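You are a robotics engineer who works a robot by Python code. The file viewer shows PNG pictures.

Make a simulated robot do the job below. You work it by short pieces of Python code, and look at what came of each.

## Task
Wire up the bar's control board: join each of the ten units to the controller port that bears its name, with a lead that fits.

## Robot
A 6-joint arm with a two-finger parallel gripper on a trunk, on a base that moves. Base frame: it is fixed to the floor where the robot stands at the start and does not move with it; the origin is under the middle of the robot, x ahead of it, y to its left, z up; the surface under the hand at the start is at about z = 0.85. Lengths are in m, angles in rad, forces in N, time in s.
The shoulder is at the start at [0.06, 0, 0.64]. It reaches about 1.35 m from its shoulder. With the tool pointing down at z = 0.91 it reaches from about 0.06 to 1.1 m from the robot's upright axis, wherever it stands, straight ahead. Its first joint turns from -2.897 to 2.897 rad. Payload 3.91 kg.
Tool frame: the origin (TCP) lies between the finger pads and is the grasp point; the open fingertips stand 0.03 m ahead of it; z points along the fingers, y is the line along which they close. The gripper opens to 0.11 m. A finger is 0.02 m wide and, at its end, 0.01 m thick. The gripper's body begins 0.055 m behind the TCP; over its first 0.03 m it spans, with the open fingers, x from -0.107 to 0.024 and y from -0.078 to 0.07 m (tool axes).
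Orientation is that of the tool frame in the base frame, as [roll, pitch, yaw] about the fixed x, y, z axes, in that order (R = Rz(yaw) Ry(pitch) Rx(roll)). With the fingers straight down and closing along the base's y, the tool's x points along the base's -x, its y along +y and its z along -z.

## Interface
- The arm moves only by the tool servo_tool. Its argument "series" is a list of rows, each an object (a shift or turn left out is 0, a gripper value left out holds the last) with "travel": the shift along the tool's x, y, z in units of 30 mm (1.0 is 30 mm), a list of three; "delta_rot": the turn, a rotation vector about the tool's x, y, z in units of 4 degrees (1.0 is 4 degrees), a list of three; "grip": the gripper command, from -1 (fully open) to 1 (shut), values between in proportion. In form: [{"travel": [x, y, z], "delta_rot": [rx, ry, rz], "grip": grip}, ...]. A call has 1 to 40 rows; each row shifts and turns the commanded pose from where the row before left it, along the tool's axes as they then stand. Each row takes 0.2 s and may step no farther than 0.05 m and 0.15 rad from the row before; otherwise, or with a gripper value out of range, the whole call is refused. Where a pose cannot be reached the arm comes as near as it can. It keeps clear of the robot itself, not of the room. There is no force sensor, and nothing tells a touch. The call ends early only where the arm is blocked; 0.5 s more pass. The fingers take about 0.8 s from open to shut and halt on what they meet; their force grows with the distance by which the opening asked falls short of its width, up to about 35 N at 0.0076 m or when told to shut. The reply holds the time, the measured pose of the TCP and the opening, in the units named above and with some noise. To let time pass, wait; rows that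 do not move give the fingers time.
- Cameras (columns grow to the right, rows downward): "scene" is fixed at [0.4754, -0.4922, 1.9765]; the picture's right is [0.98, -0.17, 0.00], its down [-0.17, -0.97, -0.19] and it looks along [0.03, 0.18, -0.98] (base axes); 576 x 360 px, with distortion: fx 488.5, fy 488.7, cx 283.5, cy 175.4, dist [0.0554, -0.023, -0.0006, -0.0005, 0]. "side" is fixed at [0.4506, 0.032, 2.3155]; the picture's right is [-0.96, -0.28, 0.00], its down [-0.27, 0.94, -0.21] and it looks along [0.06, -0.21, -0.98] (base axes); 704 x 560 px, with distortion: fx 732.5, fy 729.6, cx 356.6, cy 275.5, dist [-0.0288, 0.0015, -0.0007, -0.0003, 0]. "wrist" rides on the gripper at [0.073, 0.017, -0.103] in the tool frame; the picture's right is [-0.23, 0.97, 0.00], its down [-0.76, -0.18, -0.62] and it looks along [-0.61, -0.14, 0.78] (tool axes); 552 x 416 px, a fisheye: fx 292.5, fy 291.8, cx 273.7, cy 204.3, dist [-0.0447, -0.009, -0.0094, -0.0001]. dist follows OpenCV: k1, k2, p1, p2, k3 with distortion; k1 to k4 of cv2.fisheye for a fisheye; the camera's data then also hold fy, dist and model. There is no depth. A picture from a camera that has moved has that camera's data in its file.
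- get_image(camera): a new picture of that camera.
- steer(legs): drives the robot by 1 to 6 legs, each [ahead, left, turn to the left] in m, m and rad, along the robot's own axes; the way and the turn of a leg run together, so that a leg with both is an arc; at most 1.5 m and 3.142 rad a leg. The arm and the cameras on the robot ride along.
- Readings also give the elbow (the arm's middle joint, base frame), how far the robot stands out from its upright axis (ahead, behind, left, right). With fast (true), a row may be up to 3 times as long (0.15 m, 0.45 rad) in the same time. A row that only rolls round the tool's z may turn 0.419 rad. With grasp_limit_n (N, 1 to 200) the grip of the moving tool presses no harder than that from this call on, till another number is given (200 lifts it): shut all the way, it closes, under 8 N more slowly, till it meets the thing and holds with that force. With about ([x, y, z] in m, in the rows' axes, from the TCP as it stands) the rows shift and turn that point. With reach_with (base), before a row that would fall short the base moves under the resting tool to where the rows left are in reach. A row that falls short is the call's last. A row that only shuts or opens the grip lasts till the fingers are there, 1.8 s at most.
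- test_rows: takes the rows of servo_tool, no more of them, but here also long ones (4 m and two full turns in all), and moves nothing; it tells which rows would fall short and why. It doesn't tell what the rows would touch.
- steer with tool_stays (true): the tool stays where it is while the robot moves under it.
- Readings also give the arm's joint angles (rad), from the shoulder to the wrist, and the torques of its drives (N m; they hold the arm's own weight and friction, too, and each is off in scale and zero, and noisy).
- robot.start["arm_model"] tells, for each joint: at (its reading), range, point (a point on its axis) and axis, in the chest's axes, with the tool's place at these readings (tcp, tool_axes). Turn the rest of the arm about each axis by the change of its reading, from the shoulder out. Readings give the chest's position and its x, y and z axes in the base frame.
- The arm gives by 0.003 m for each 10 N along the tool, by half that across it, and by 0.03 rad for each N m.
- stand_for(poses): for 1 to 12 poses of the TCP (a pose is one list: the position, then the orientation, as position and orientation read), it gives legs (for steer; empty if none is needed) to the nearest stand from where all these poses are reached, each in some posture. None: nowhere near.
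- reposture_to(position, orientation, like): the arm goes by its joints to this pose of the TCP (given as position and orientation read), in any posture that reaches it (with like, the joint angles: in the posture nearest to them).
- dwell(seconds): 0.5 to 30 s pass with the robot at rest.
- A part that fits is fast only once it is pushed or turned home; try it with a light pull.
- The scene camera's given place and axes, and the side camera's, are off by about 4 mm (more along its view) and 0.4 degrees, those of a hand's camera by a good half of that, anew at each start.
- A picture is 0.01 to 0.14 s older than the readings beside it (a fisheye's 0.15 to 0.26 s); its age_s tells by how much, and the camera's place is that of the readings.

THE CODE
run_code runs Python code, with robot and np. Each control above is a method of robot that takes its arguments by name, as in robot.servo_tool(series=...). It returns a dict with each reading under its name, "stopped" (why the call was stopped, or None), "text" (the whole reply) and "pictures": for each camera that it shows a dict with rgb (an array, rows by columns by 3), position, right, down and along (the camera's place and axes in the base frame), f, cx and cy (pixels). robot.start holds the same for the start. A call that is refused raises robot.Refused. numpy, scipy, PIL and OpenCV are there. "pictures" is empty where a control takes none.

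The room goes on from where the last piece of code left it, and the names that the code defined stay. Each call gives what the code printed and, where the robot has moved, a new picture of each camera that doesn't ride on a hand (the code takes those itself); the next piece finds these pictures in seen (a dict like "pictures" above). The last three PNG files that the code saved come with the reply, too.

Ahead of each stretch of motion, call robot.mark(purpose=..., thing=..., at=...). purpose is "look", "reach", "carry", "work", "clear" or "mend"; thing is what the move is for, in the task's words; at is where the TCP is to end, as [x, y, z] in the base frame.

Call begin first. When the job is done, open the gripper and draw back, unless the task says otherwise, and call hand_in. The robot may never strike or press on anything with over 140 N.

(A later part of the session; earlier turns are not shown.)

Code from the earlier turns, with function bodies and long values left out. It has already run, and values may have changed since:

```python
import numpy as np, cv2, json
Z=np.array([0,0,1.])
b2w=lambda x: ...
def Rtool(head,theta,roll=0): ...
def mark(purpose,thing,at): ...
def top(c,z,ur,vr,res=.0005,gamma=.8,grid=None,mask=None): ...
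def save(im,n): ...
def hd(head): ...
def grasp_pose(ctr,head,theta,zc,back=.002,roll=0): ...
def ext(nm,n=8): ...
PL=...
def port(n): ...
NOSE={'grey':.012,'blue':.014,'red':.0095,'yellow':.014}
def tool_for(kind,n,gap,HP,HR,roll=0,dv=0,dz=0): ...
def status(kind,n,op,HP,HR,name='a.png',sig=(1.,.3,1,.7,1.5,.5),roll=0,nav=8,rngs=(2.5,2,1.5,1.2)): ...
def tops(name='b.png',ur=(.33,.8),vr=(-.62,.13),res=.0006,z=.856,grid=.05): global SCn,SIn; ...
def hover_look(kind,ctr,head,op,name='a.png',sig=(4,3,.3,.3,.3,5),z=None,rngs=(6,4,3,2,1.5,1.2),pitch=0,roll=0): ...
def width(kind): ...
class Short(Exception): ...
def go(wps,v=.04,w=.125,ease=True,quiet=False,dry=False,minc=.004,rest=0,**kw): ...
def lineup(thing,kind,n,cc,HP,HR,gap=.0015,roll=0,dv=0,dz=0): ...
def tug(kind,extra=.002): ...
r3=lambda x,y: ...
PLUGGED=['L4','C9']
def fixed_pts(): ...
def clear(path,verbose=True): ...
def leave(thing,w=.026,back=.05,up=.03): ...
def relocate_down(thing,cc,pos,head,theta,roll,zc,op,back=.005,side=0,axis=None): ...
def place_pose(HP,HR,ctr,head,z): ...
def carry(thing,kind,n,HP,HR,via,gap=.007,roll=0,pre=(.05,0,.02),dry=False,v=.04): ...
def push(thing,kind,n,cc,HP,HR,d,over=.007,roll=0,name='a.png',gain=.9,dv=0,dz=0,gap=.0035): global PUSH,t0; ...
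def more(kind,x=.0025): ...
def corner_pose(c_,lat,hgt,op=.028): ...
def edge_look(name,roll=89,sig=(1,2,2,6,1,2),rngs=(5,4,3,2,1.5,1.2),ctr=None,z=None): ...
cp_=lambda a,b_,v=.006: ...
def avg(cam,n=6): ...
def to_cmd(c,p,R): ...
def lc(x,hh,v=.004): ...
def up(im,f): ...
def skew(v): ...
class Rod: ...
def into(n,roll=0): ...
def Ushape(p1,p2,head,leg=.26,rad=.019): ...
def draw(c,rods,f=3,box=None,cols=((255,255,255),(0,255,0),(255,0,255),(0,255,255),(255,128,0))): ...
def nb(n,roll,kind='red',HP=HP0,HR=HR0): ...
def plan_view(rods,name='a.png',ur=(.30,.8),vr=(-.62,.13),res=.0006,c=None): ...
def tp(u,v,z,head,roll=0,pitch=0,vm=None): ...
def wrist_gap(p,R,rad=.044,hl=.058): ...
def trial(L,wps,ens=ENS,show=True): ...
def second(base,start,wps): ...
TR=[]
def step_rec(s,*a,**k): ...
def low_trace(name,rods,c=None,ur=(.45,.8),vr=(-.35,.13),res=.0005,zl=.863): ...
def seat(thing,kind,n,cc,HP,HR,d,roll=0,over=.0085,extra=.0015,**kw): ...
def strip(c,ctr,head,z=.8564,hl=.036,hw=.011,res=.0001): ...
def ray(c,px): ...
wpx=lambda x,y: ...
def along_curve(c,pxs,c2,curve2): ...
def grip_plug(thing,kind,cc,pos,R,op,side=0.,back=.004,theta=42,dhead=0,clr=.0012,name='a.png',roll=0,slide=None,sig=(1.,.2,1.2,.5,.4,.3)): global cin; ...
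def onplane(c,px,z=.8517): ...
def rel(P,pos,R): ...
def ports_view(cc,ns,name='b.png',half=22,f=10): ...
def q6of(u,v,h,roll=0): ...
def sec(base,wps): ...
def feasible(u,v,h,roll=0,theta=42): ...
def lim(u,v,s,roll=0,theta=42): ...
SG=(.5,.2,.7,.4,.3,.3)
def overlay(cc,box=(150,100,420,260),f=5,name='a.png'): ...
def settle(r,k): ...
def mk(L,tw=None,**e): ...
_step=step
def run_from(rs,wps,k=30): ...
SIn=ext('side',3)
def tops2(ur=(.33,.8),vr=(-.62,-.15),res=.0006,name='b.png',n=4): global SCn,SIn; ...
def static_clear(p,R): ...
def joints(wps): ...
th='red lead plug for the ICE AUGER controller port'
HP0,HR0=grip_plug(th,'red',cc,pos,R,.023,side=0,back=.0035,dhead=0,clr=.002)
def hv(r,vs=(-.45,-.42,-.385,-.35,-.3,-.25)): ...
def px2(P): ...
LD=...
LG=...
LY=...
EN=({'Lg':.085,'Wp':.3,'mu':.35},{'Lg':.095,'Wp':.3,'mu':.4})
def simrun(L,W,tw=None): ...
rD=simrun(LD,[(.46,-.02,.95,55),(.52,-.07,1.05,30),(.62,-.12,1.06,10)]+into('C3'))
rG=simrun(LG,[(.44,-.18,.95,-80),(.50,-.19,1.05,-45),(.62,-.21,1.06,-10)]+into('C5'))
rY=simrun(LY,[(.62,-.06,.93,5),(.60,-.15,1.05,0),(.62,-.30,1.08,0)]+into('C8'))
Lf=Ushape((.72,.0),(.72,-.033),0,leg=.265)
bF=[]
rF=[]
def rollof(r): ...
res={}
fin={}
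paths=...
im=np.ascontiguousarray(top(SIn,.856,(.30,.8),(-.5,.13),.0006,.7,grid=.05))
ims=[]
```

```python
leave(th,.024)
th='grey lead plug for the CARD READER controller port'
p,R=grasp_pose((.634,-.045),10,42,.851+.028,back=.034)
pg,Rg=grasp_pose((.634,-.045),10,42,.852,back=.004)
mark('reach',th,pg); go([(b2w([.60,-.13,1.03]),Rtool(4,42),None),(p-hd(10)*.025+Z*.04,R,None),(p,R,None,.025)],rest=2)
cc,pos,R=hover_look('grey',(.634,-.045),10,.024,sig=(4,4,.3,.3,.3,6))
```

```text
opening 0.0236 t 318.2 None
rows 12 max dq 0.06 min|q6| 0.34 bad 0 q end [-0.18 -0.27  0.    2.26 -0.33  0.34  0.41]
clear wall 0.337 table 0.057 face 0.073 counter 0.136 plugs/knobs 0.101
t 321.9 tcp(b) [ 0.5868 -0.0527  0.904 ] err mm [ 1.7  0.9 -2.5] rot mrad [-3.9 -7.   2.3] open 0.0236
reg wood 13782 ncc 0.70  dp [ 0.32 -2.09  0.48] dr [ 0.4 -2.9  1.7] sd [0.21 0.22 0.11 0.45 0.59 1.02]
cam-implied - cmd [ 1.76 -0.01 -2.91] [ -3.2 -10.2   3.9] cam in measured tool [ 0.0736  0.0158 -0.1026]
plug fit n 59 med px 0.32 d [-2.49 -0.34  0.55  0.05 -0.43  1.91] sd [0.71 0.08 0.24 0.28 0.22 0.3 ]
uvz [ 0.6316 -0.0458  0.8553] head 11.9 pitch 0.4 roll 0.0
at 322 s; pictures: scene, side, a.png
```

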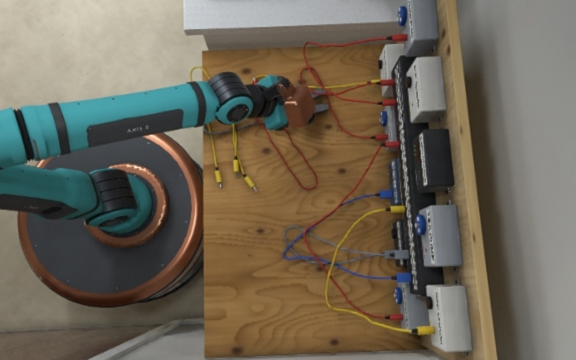

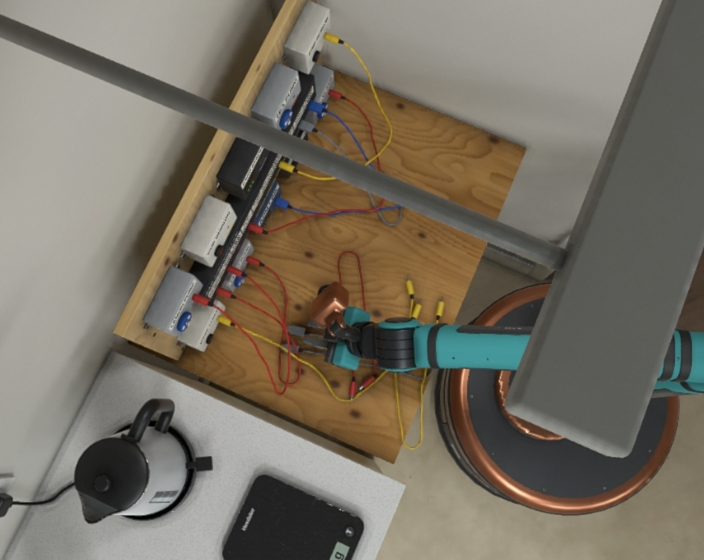

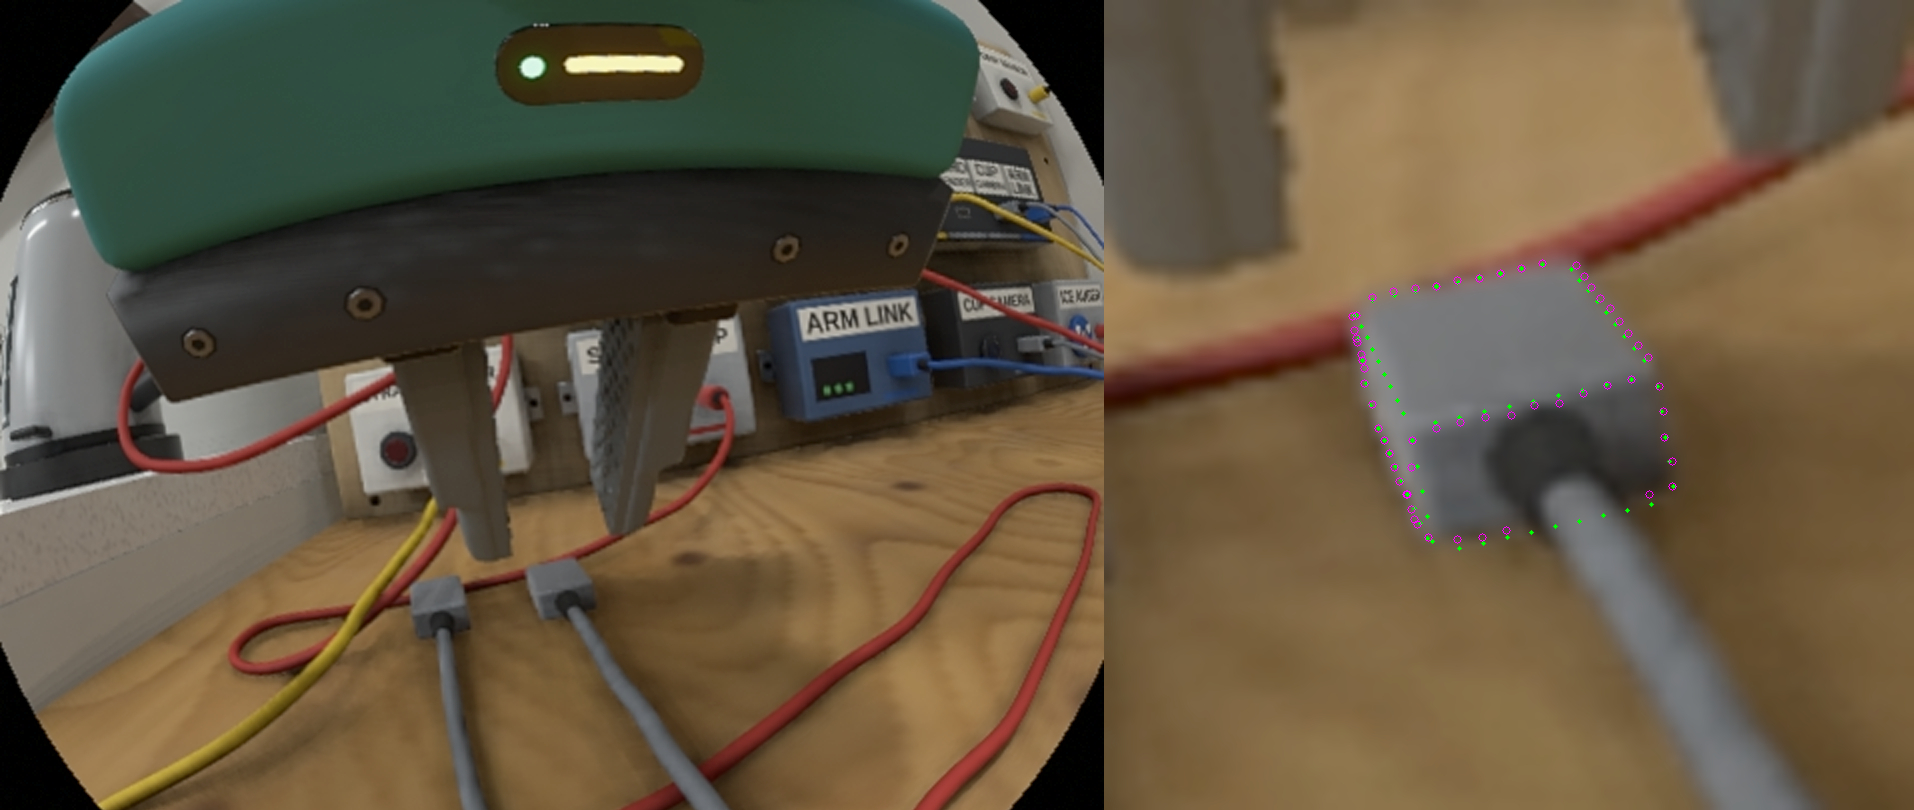

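```python
print(PL['grey'],NOSE,width('grey'))
HP0,HR0=grip_plug(th,'grey',cc,pos,R,.024,side=0,back=.003,dhead=0,clr=.0012,slide=[(-.008,0,.011)])
```

```text
{'box': (0.028, 0.016, 0.009)} {'grey': 0.011, 'blue': 0.012, 'red': 0.0095, 'yellow': 0.014} 0.016
opening 0.0157 t 324.0 None
plug fit n 25 med px 0.20 d [ 1.19  0.52  1.8   0.22 -0.23 -0.17] sd [0.71 0.11 0.18 0.45 0.25 0.28]
in hand: ctr [ 4.    0.52 30.24]  theta 42.33 yaw -0.17
expected [ 6.1  0.  30.6]
at 324 s; pictures: scene, side, a.png
```

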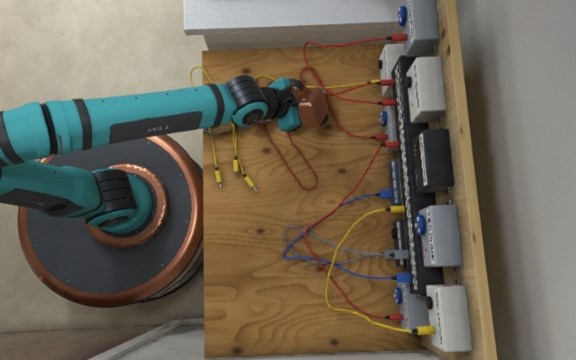

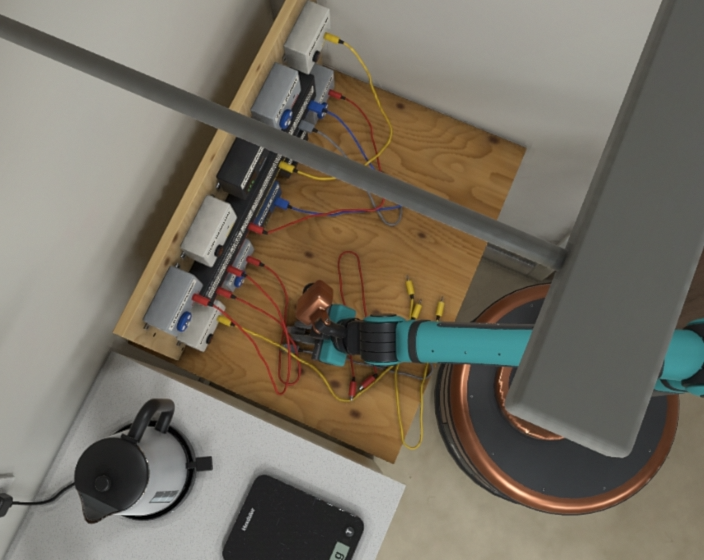

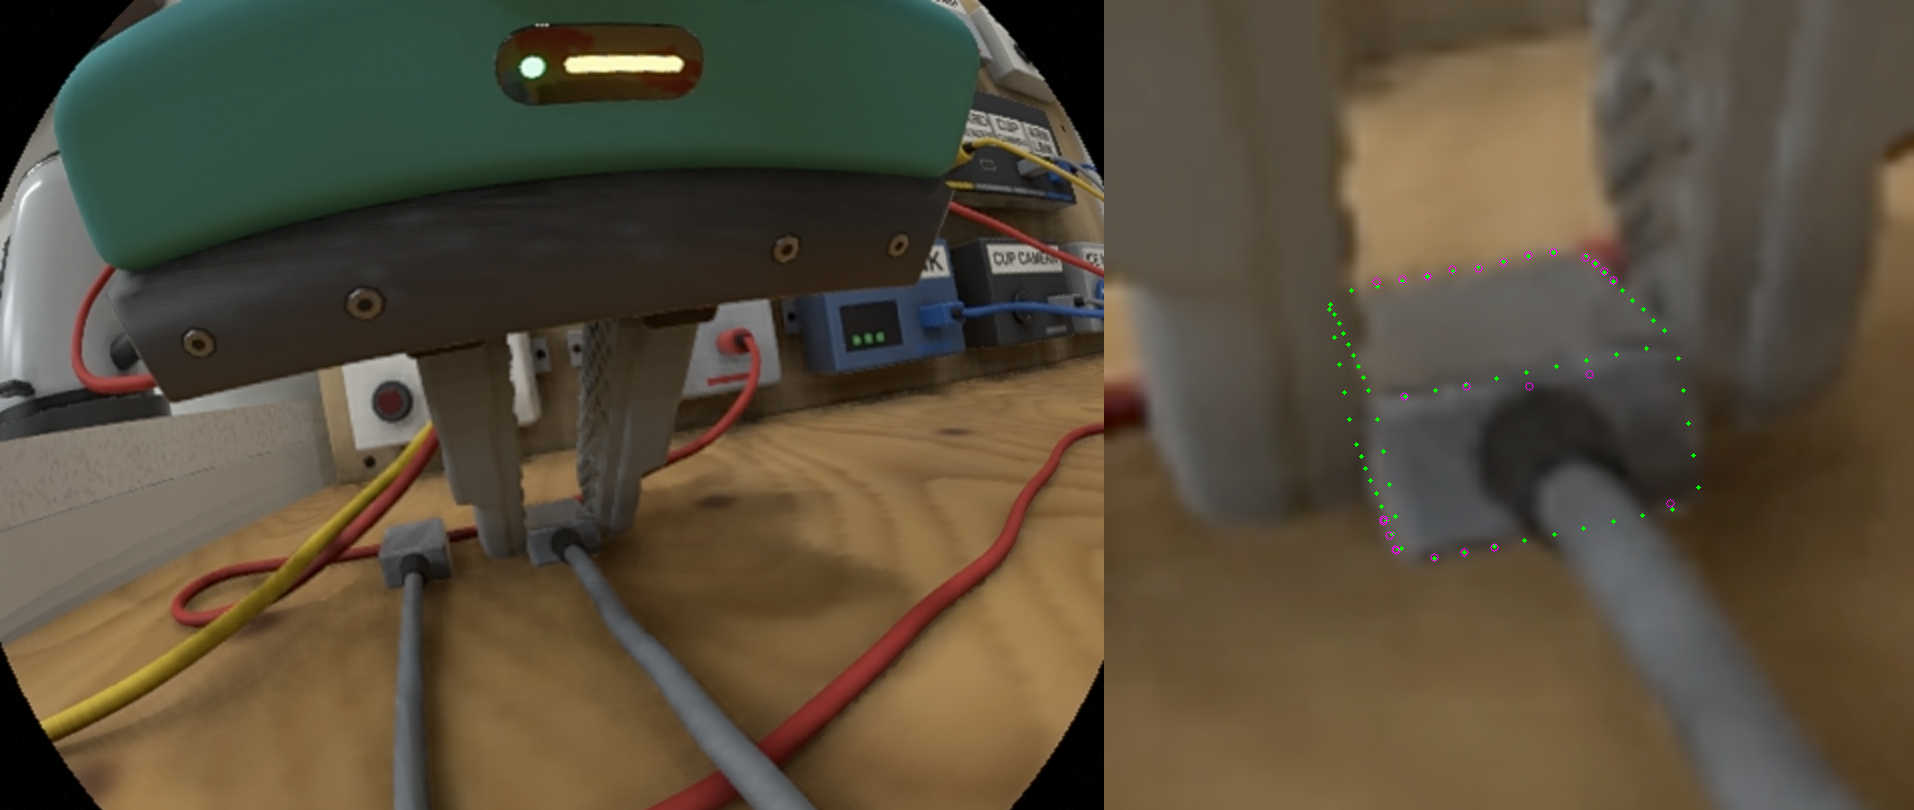

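```python
p1,R1=tool_for('grey','C8',.006,HP0,HR0,0)
mark('carry',th,p1)
go([tp(.612,-.07,.885,10,vm=.025),tp(.59,-.15,1.02,3,vm=.035),tp(.60,-.30,1.08,0,vm=.035)],rest=1)
tops('b.png',(.30,.83),(-.62,.18),.0007)
c=avg('wrist',4); save((255*(up(c['rgb'],2)/255.)**.8).astype(np.uint8)[::-1,::-1],'a.png')
```

```text
rows 14 max dq 0.11 min|q6| 0.29 bad 0 q end [ 0.38 -0.35  0.    1.95  0.26  0.74 -0.36]
clear wall 0.214 table 0.035 face 0.147 counter 0.134 plugs/knobs 0.111
t 327.1 tcp(b) [ 0.5818 -0.3014  1.1024] err mm [ 1.5 -0.9 -0.9] rot mrad [-8.6 -4.1  1.5] open 0.0157
at 328 s; pictures: scene, side, b.png, a.png
```

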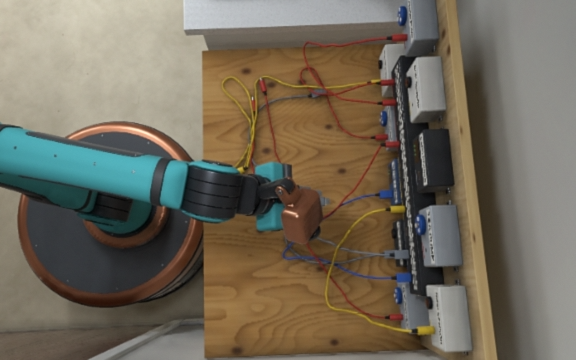

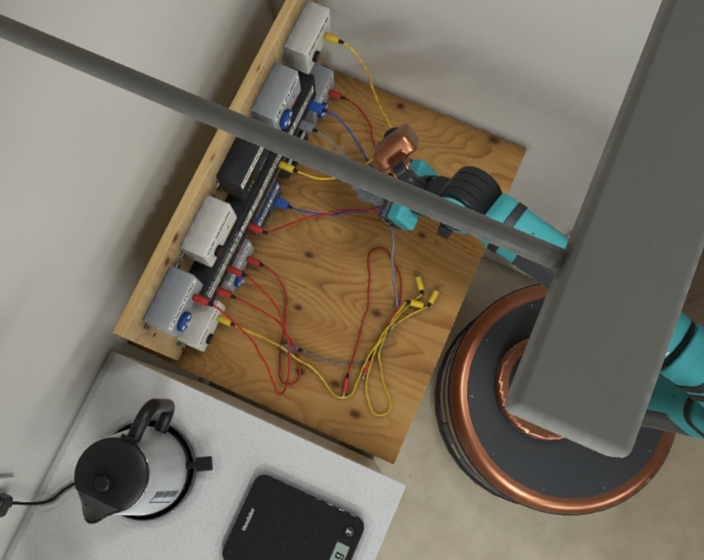

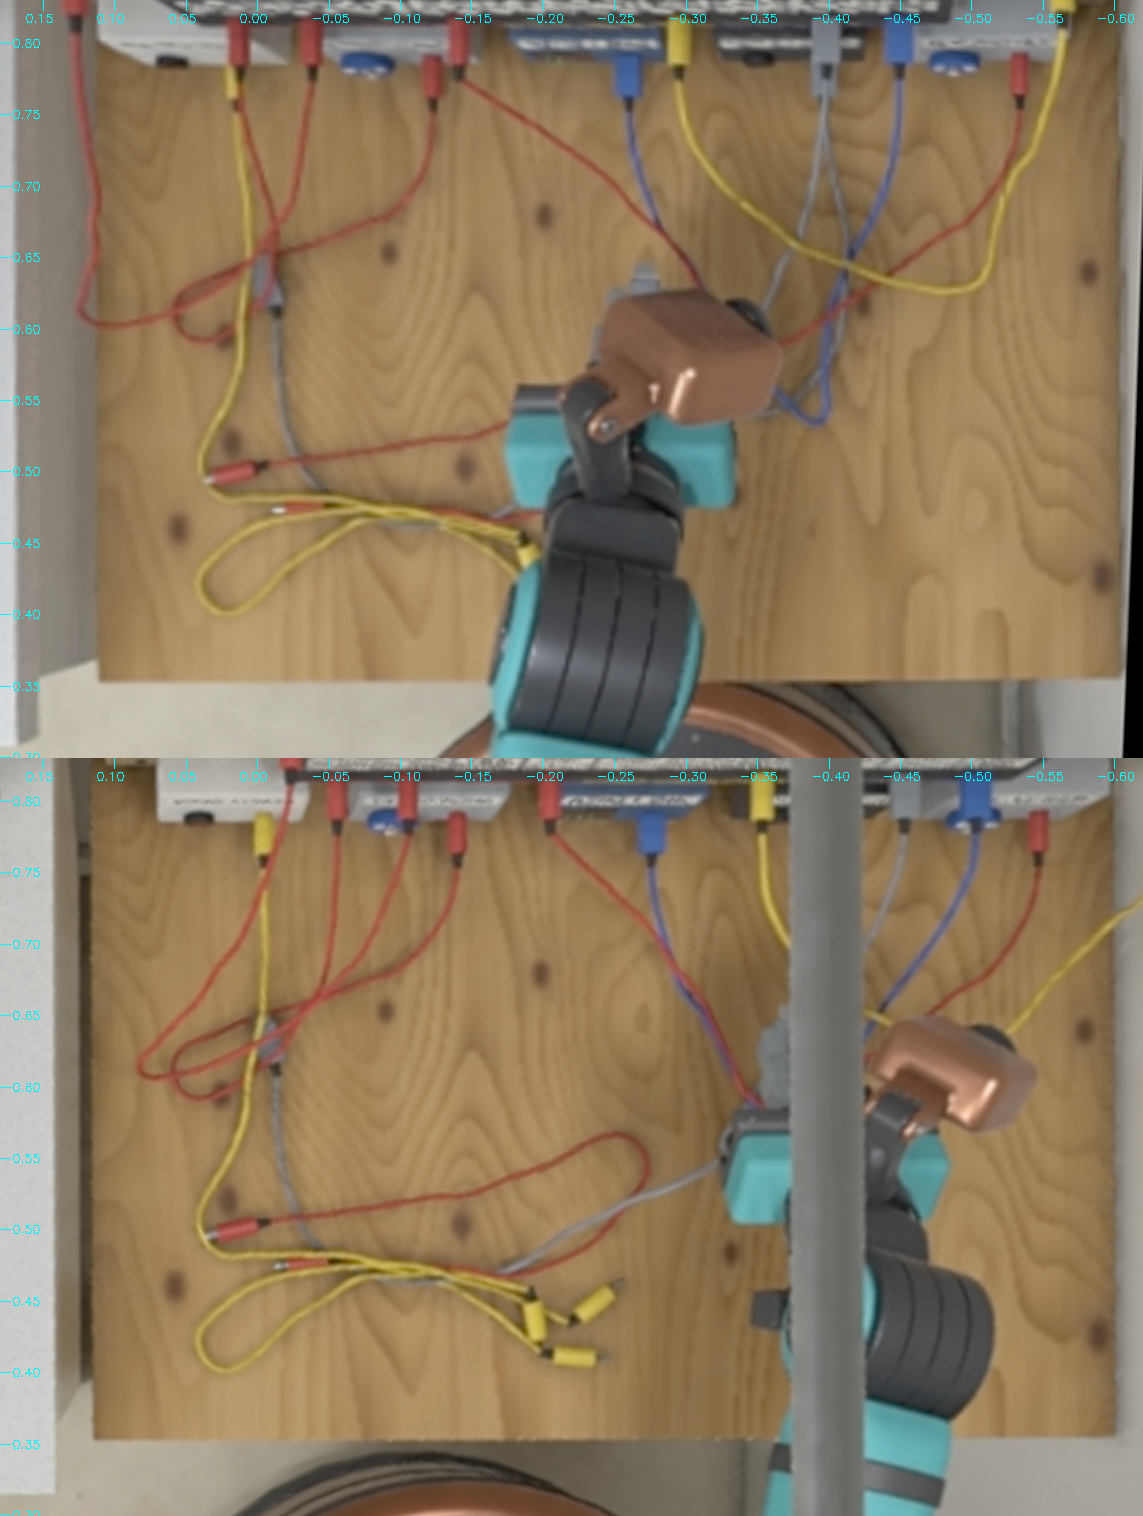

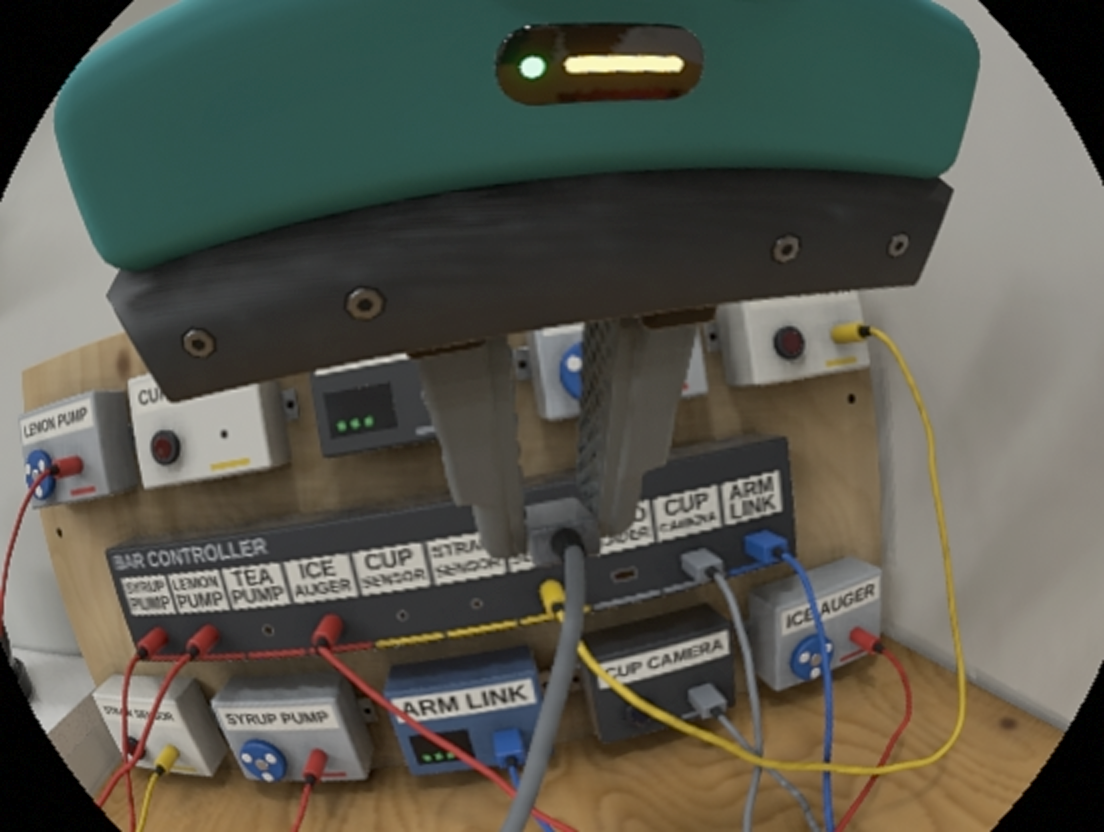

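```python
SCn=ext('scene',12); SIn=ext('side',12)
a=top(SCn,.856,(.38,.66),(-.30,.08),.0003,.7,grid=.05); b_=top(SIn,.856,(.38,.66),(-.30,.08),.0003,.7,grid=.05)
save(np.vstack([a,b_]),'b.png')
```

```text
at 328 s; pictures: b.png
```

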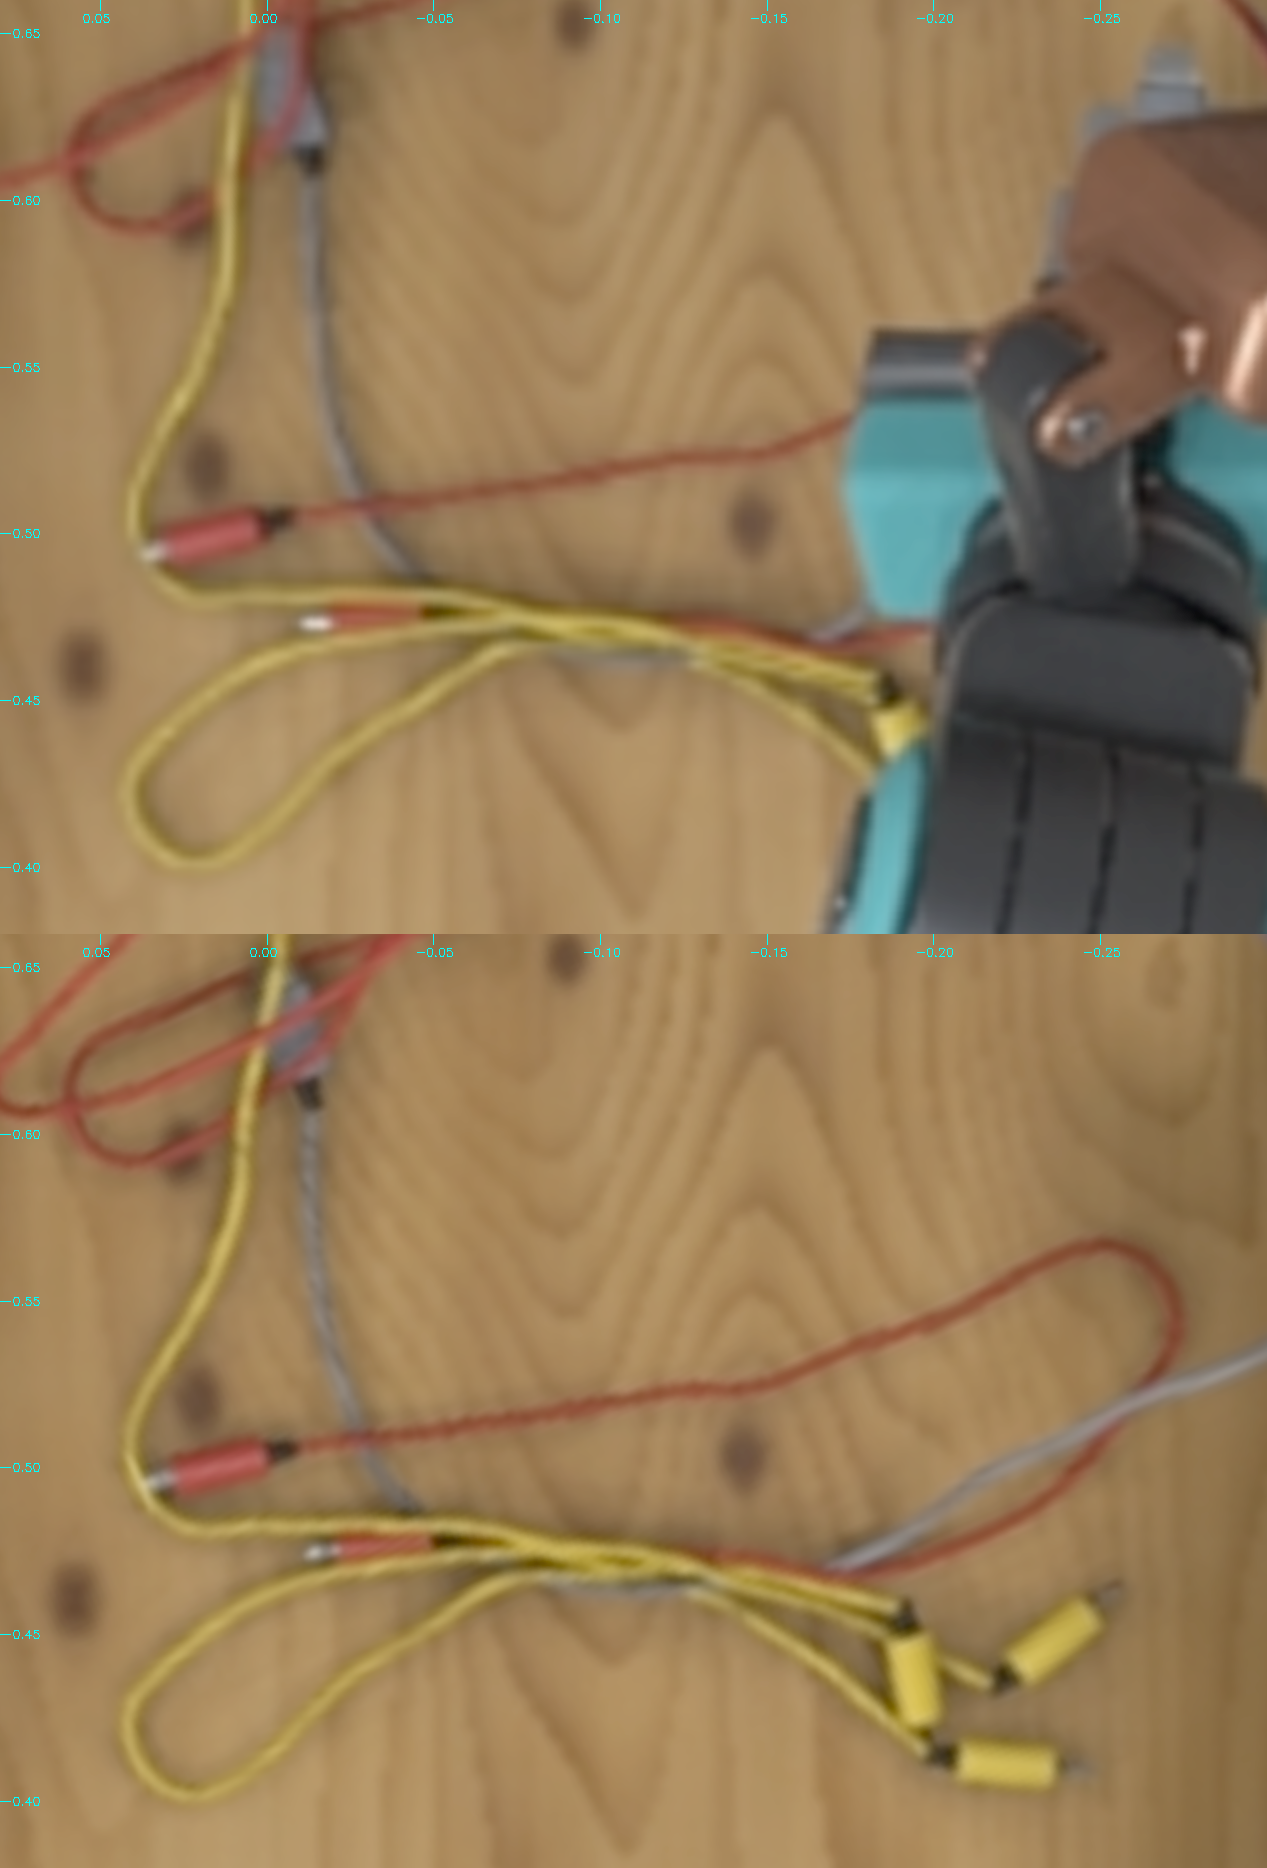

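```python
print(nb('C8',0,'grey',HP0,HR0))
carry(th,'grey','C8',HP0,HR0,[tp(.655,-.345,1.055,0,vm=.03)],gap=.006,roll=0,v=.035)
cc,HP,HR,d=status('grey','C8',width('grey'),HP0,HR0,sig=SG)
tops('b.png',(.33,.83),(-.45,.12),.0006)
```

```text
({'U4': 3}, 158, 20)
rows 12 max dq 0.05 min|q6| 0.56 bad 0 q end [ 0.41 -0.07  0.    1.86  0.38  0.56 -0.52]
clear wall 0.158 table 0.170 face 0.038 counter 0.370 plugs/knobs 0.037
t 330.4 tcp(b) [ 0.7326 -0.3549  1.0192] err mm [1.3 1.8 0.9] rot mrad [-8.6 -4.1  1.5] open 0.0157
reg edges 459 med 0.052  dp [ 0.54 -1.42 -1.47] dr [0.9 0.4 0.4] sd [0.06 0.09 0.12 0.18 0.68 0.39]
plug fit n 23 med px 0.16 d [-0.13  0.05  0.03  0.07 -0.17 -0.17] sd [0.46 0.12 0.12 0.36 0.2  0.28]
in hand: ctr [ 4.07  0.57 30.13]  theta 42.50 yaw -0.34
tip - port mm [-5.6   0.72 -0.35] | uvz [ 0.7514 -0.3543  0.9944] head -0.0 pitch 0.5 roll -0.3
cam-implied - cmd [ 0.39  2.   -0.71] [-7.  -6.1  2.5] cam in measured tool [ 0.0749  0.0169 -0.1025]
at 332 s; pictures: scene, side, a.png, b.png
```

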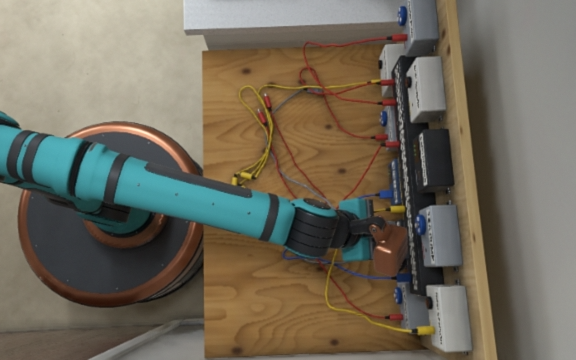

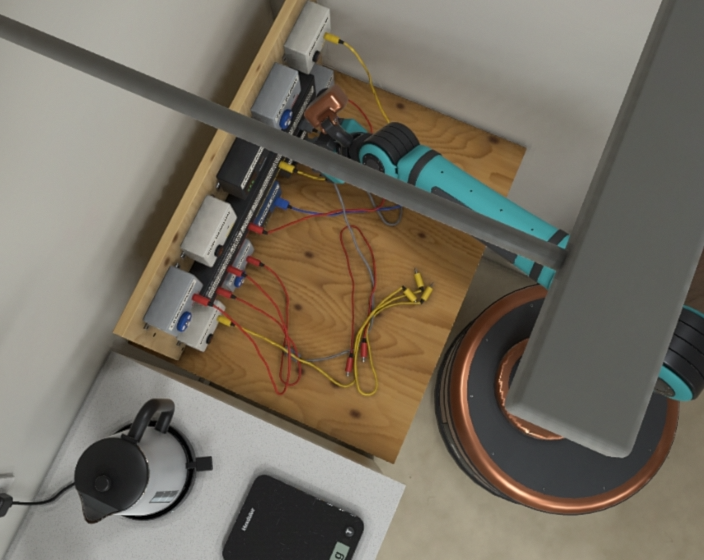

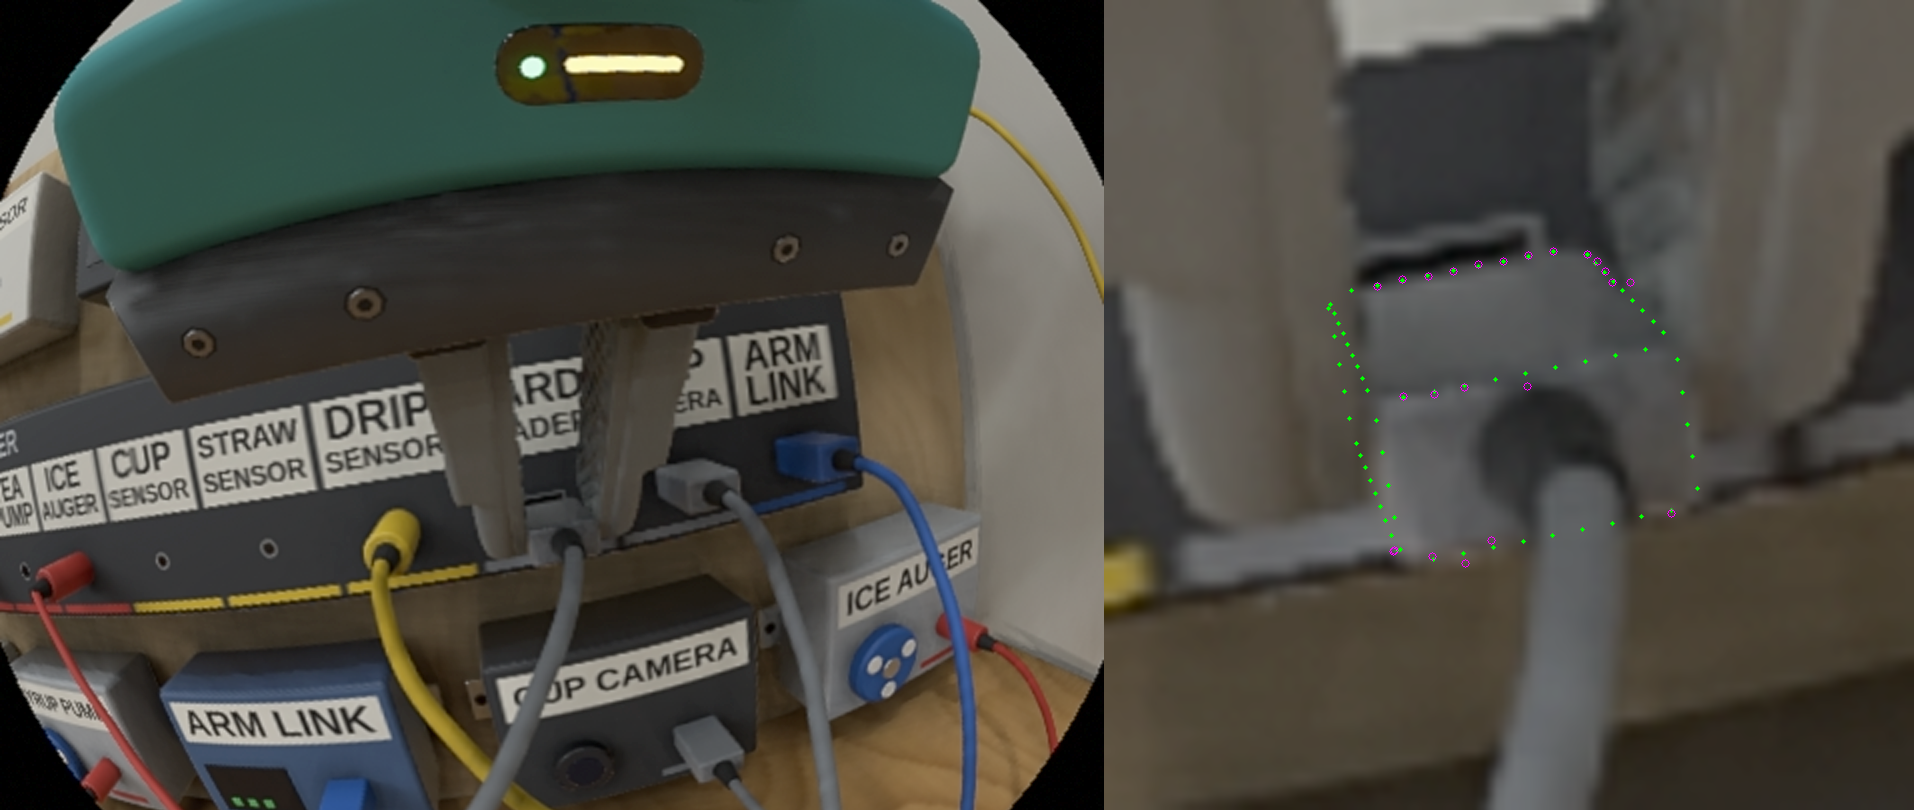

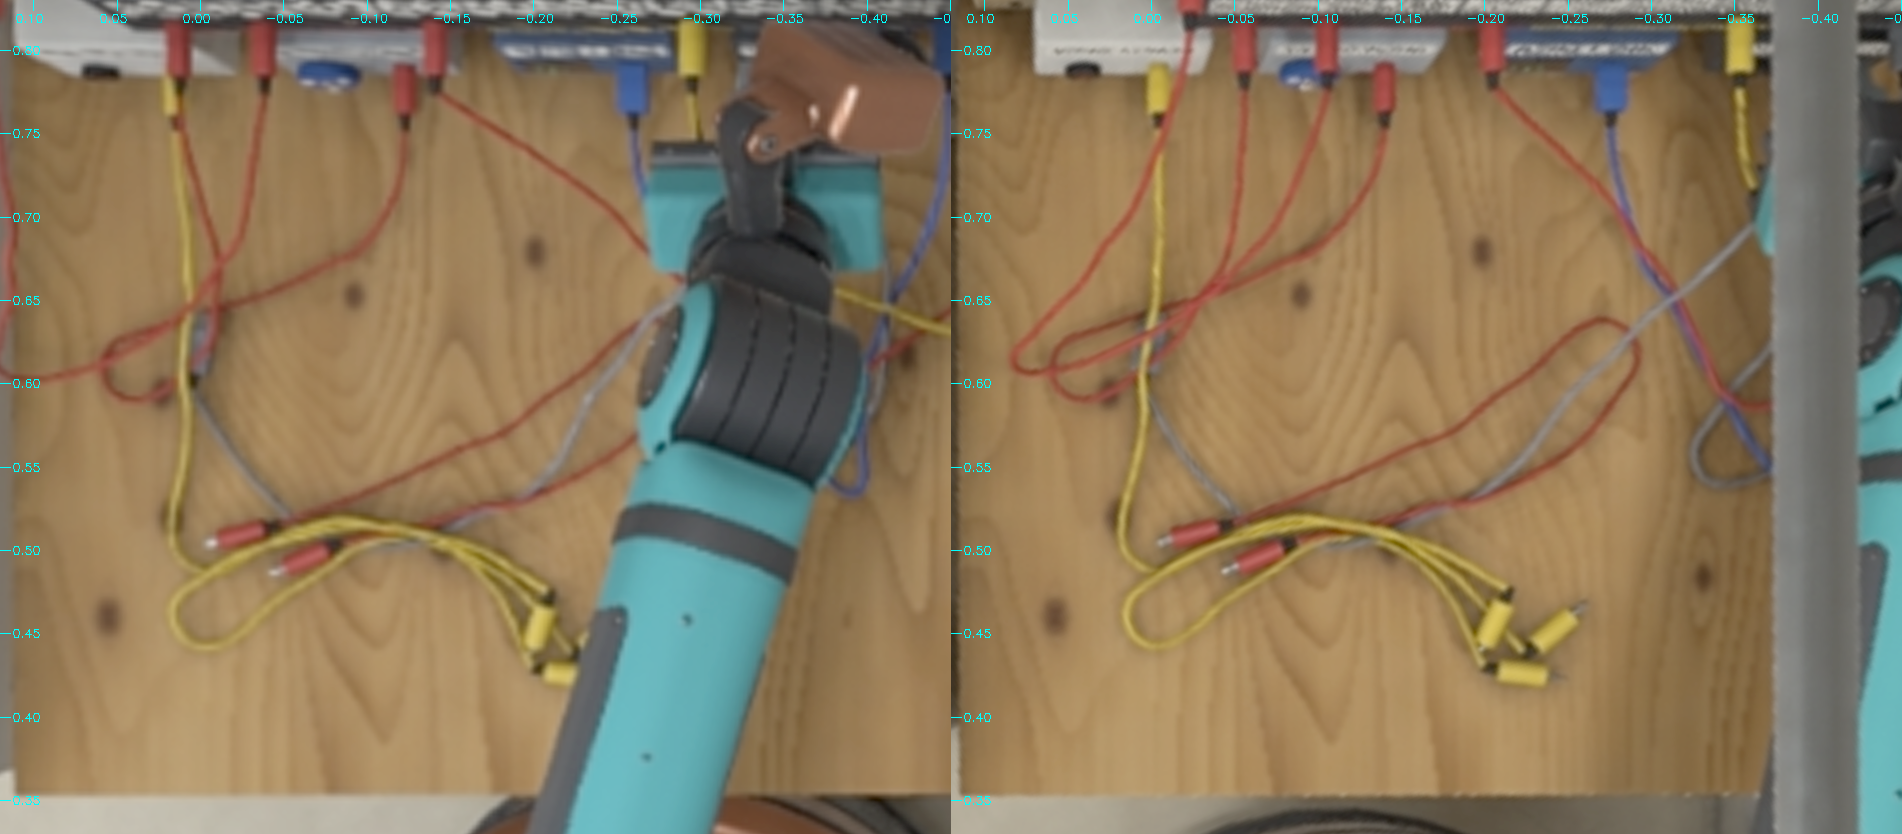

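```python
ok=seat(th,'grey','C8',cc,HP,HR,d,roll=0,over=.009,gap=.003); print(ok)
```

```text
reg edges 445 med 0.059  dp [-0.35 -0.74 -0.66] dr [ 0.1 -1.1  1. ] sd [0.05 0.08 0.09 0.17 0.54 0.35]
plug fit n 26 med px 0.16 d [-0.18 -0.01 -0.02  0.01 -0.01 -0.05] sd [0.37 0.09 0.11 0.36 0.23 0.27]
in hand: ctr [ 4.2   0.56 30.01]  theta 42.51 yaw -0.39
tip - port mm [10.72 -0.02  0.19] | uvz [ 0.7677 -0.355   0.9957] head -0.2 pitch -1.3 roll 0.0
cam-implied - cmd [-8.2   2.    0.53] [-6.8 15.9  0.7] cam in measured tool [ 0.0744  0.0175 -0.102 ]
body front to face mm 0.3  lag mm 8.6 force [22.1 -1.4  3. ]
light pull: hand came back 0.5 mm force [-2.  -1.7  0.5]
True
at 336 s; pictures: scene, side, a.png
```

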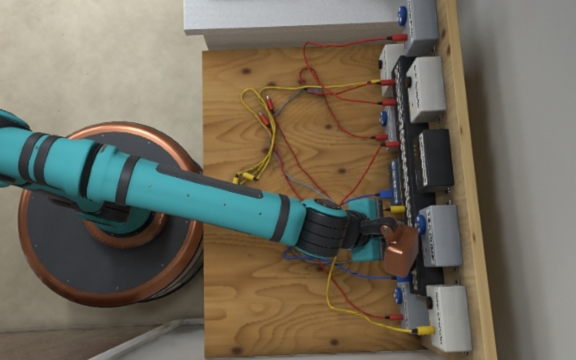

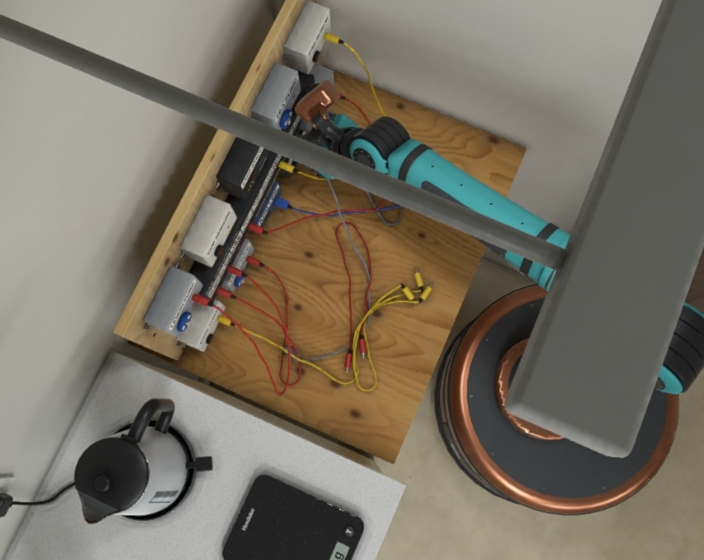

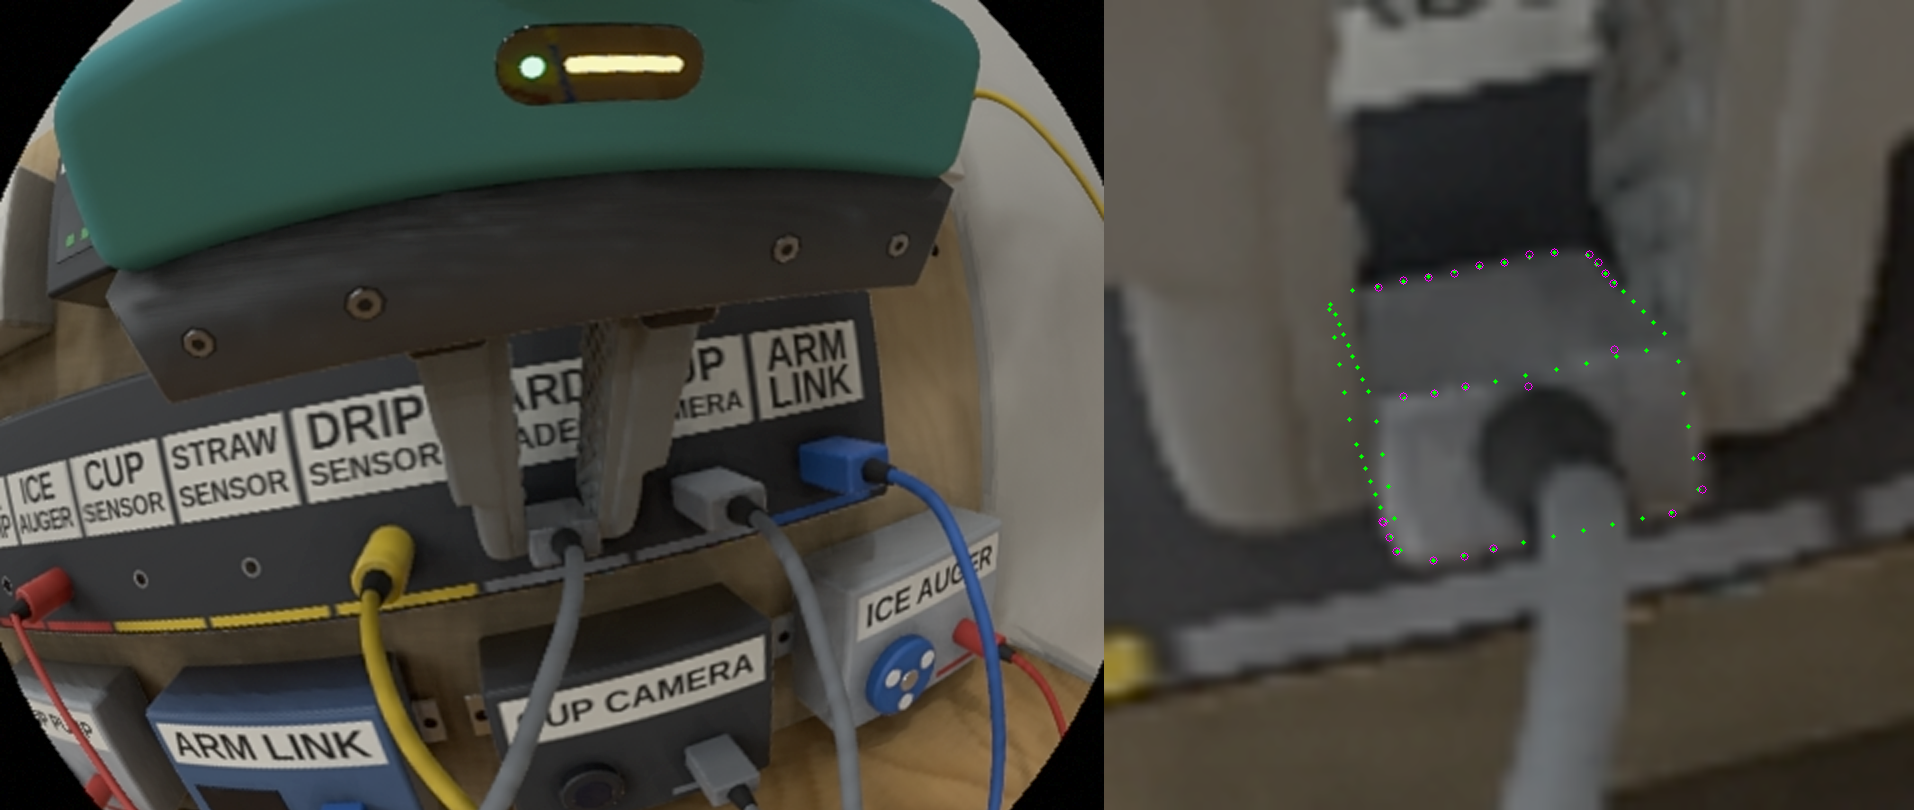

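```python
PLUGGED.append('C8')
SCn=ext('scene',16); SIn=ext('side',16)
a=top(SCn,.856,(.40,.68),(-.31,.07),.0003,.7,grid=.05); b_=top(SIn,.856,(.40,.68),(-.31,.07),.0003,.7,grid=.05)
save(np.vstack([a,b_]),'b.png')
a=top(SCn,.856,(.57,.67),(-.05,.05),.00012,.7); b_=top(SIn,.856,(.57,.67),(-.05,.05),.00012,.7)
save(np.hstack([a,b_]),'a.png')
```

```text
at 336 s; pictures: b.png, a.png
```

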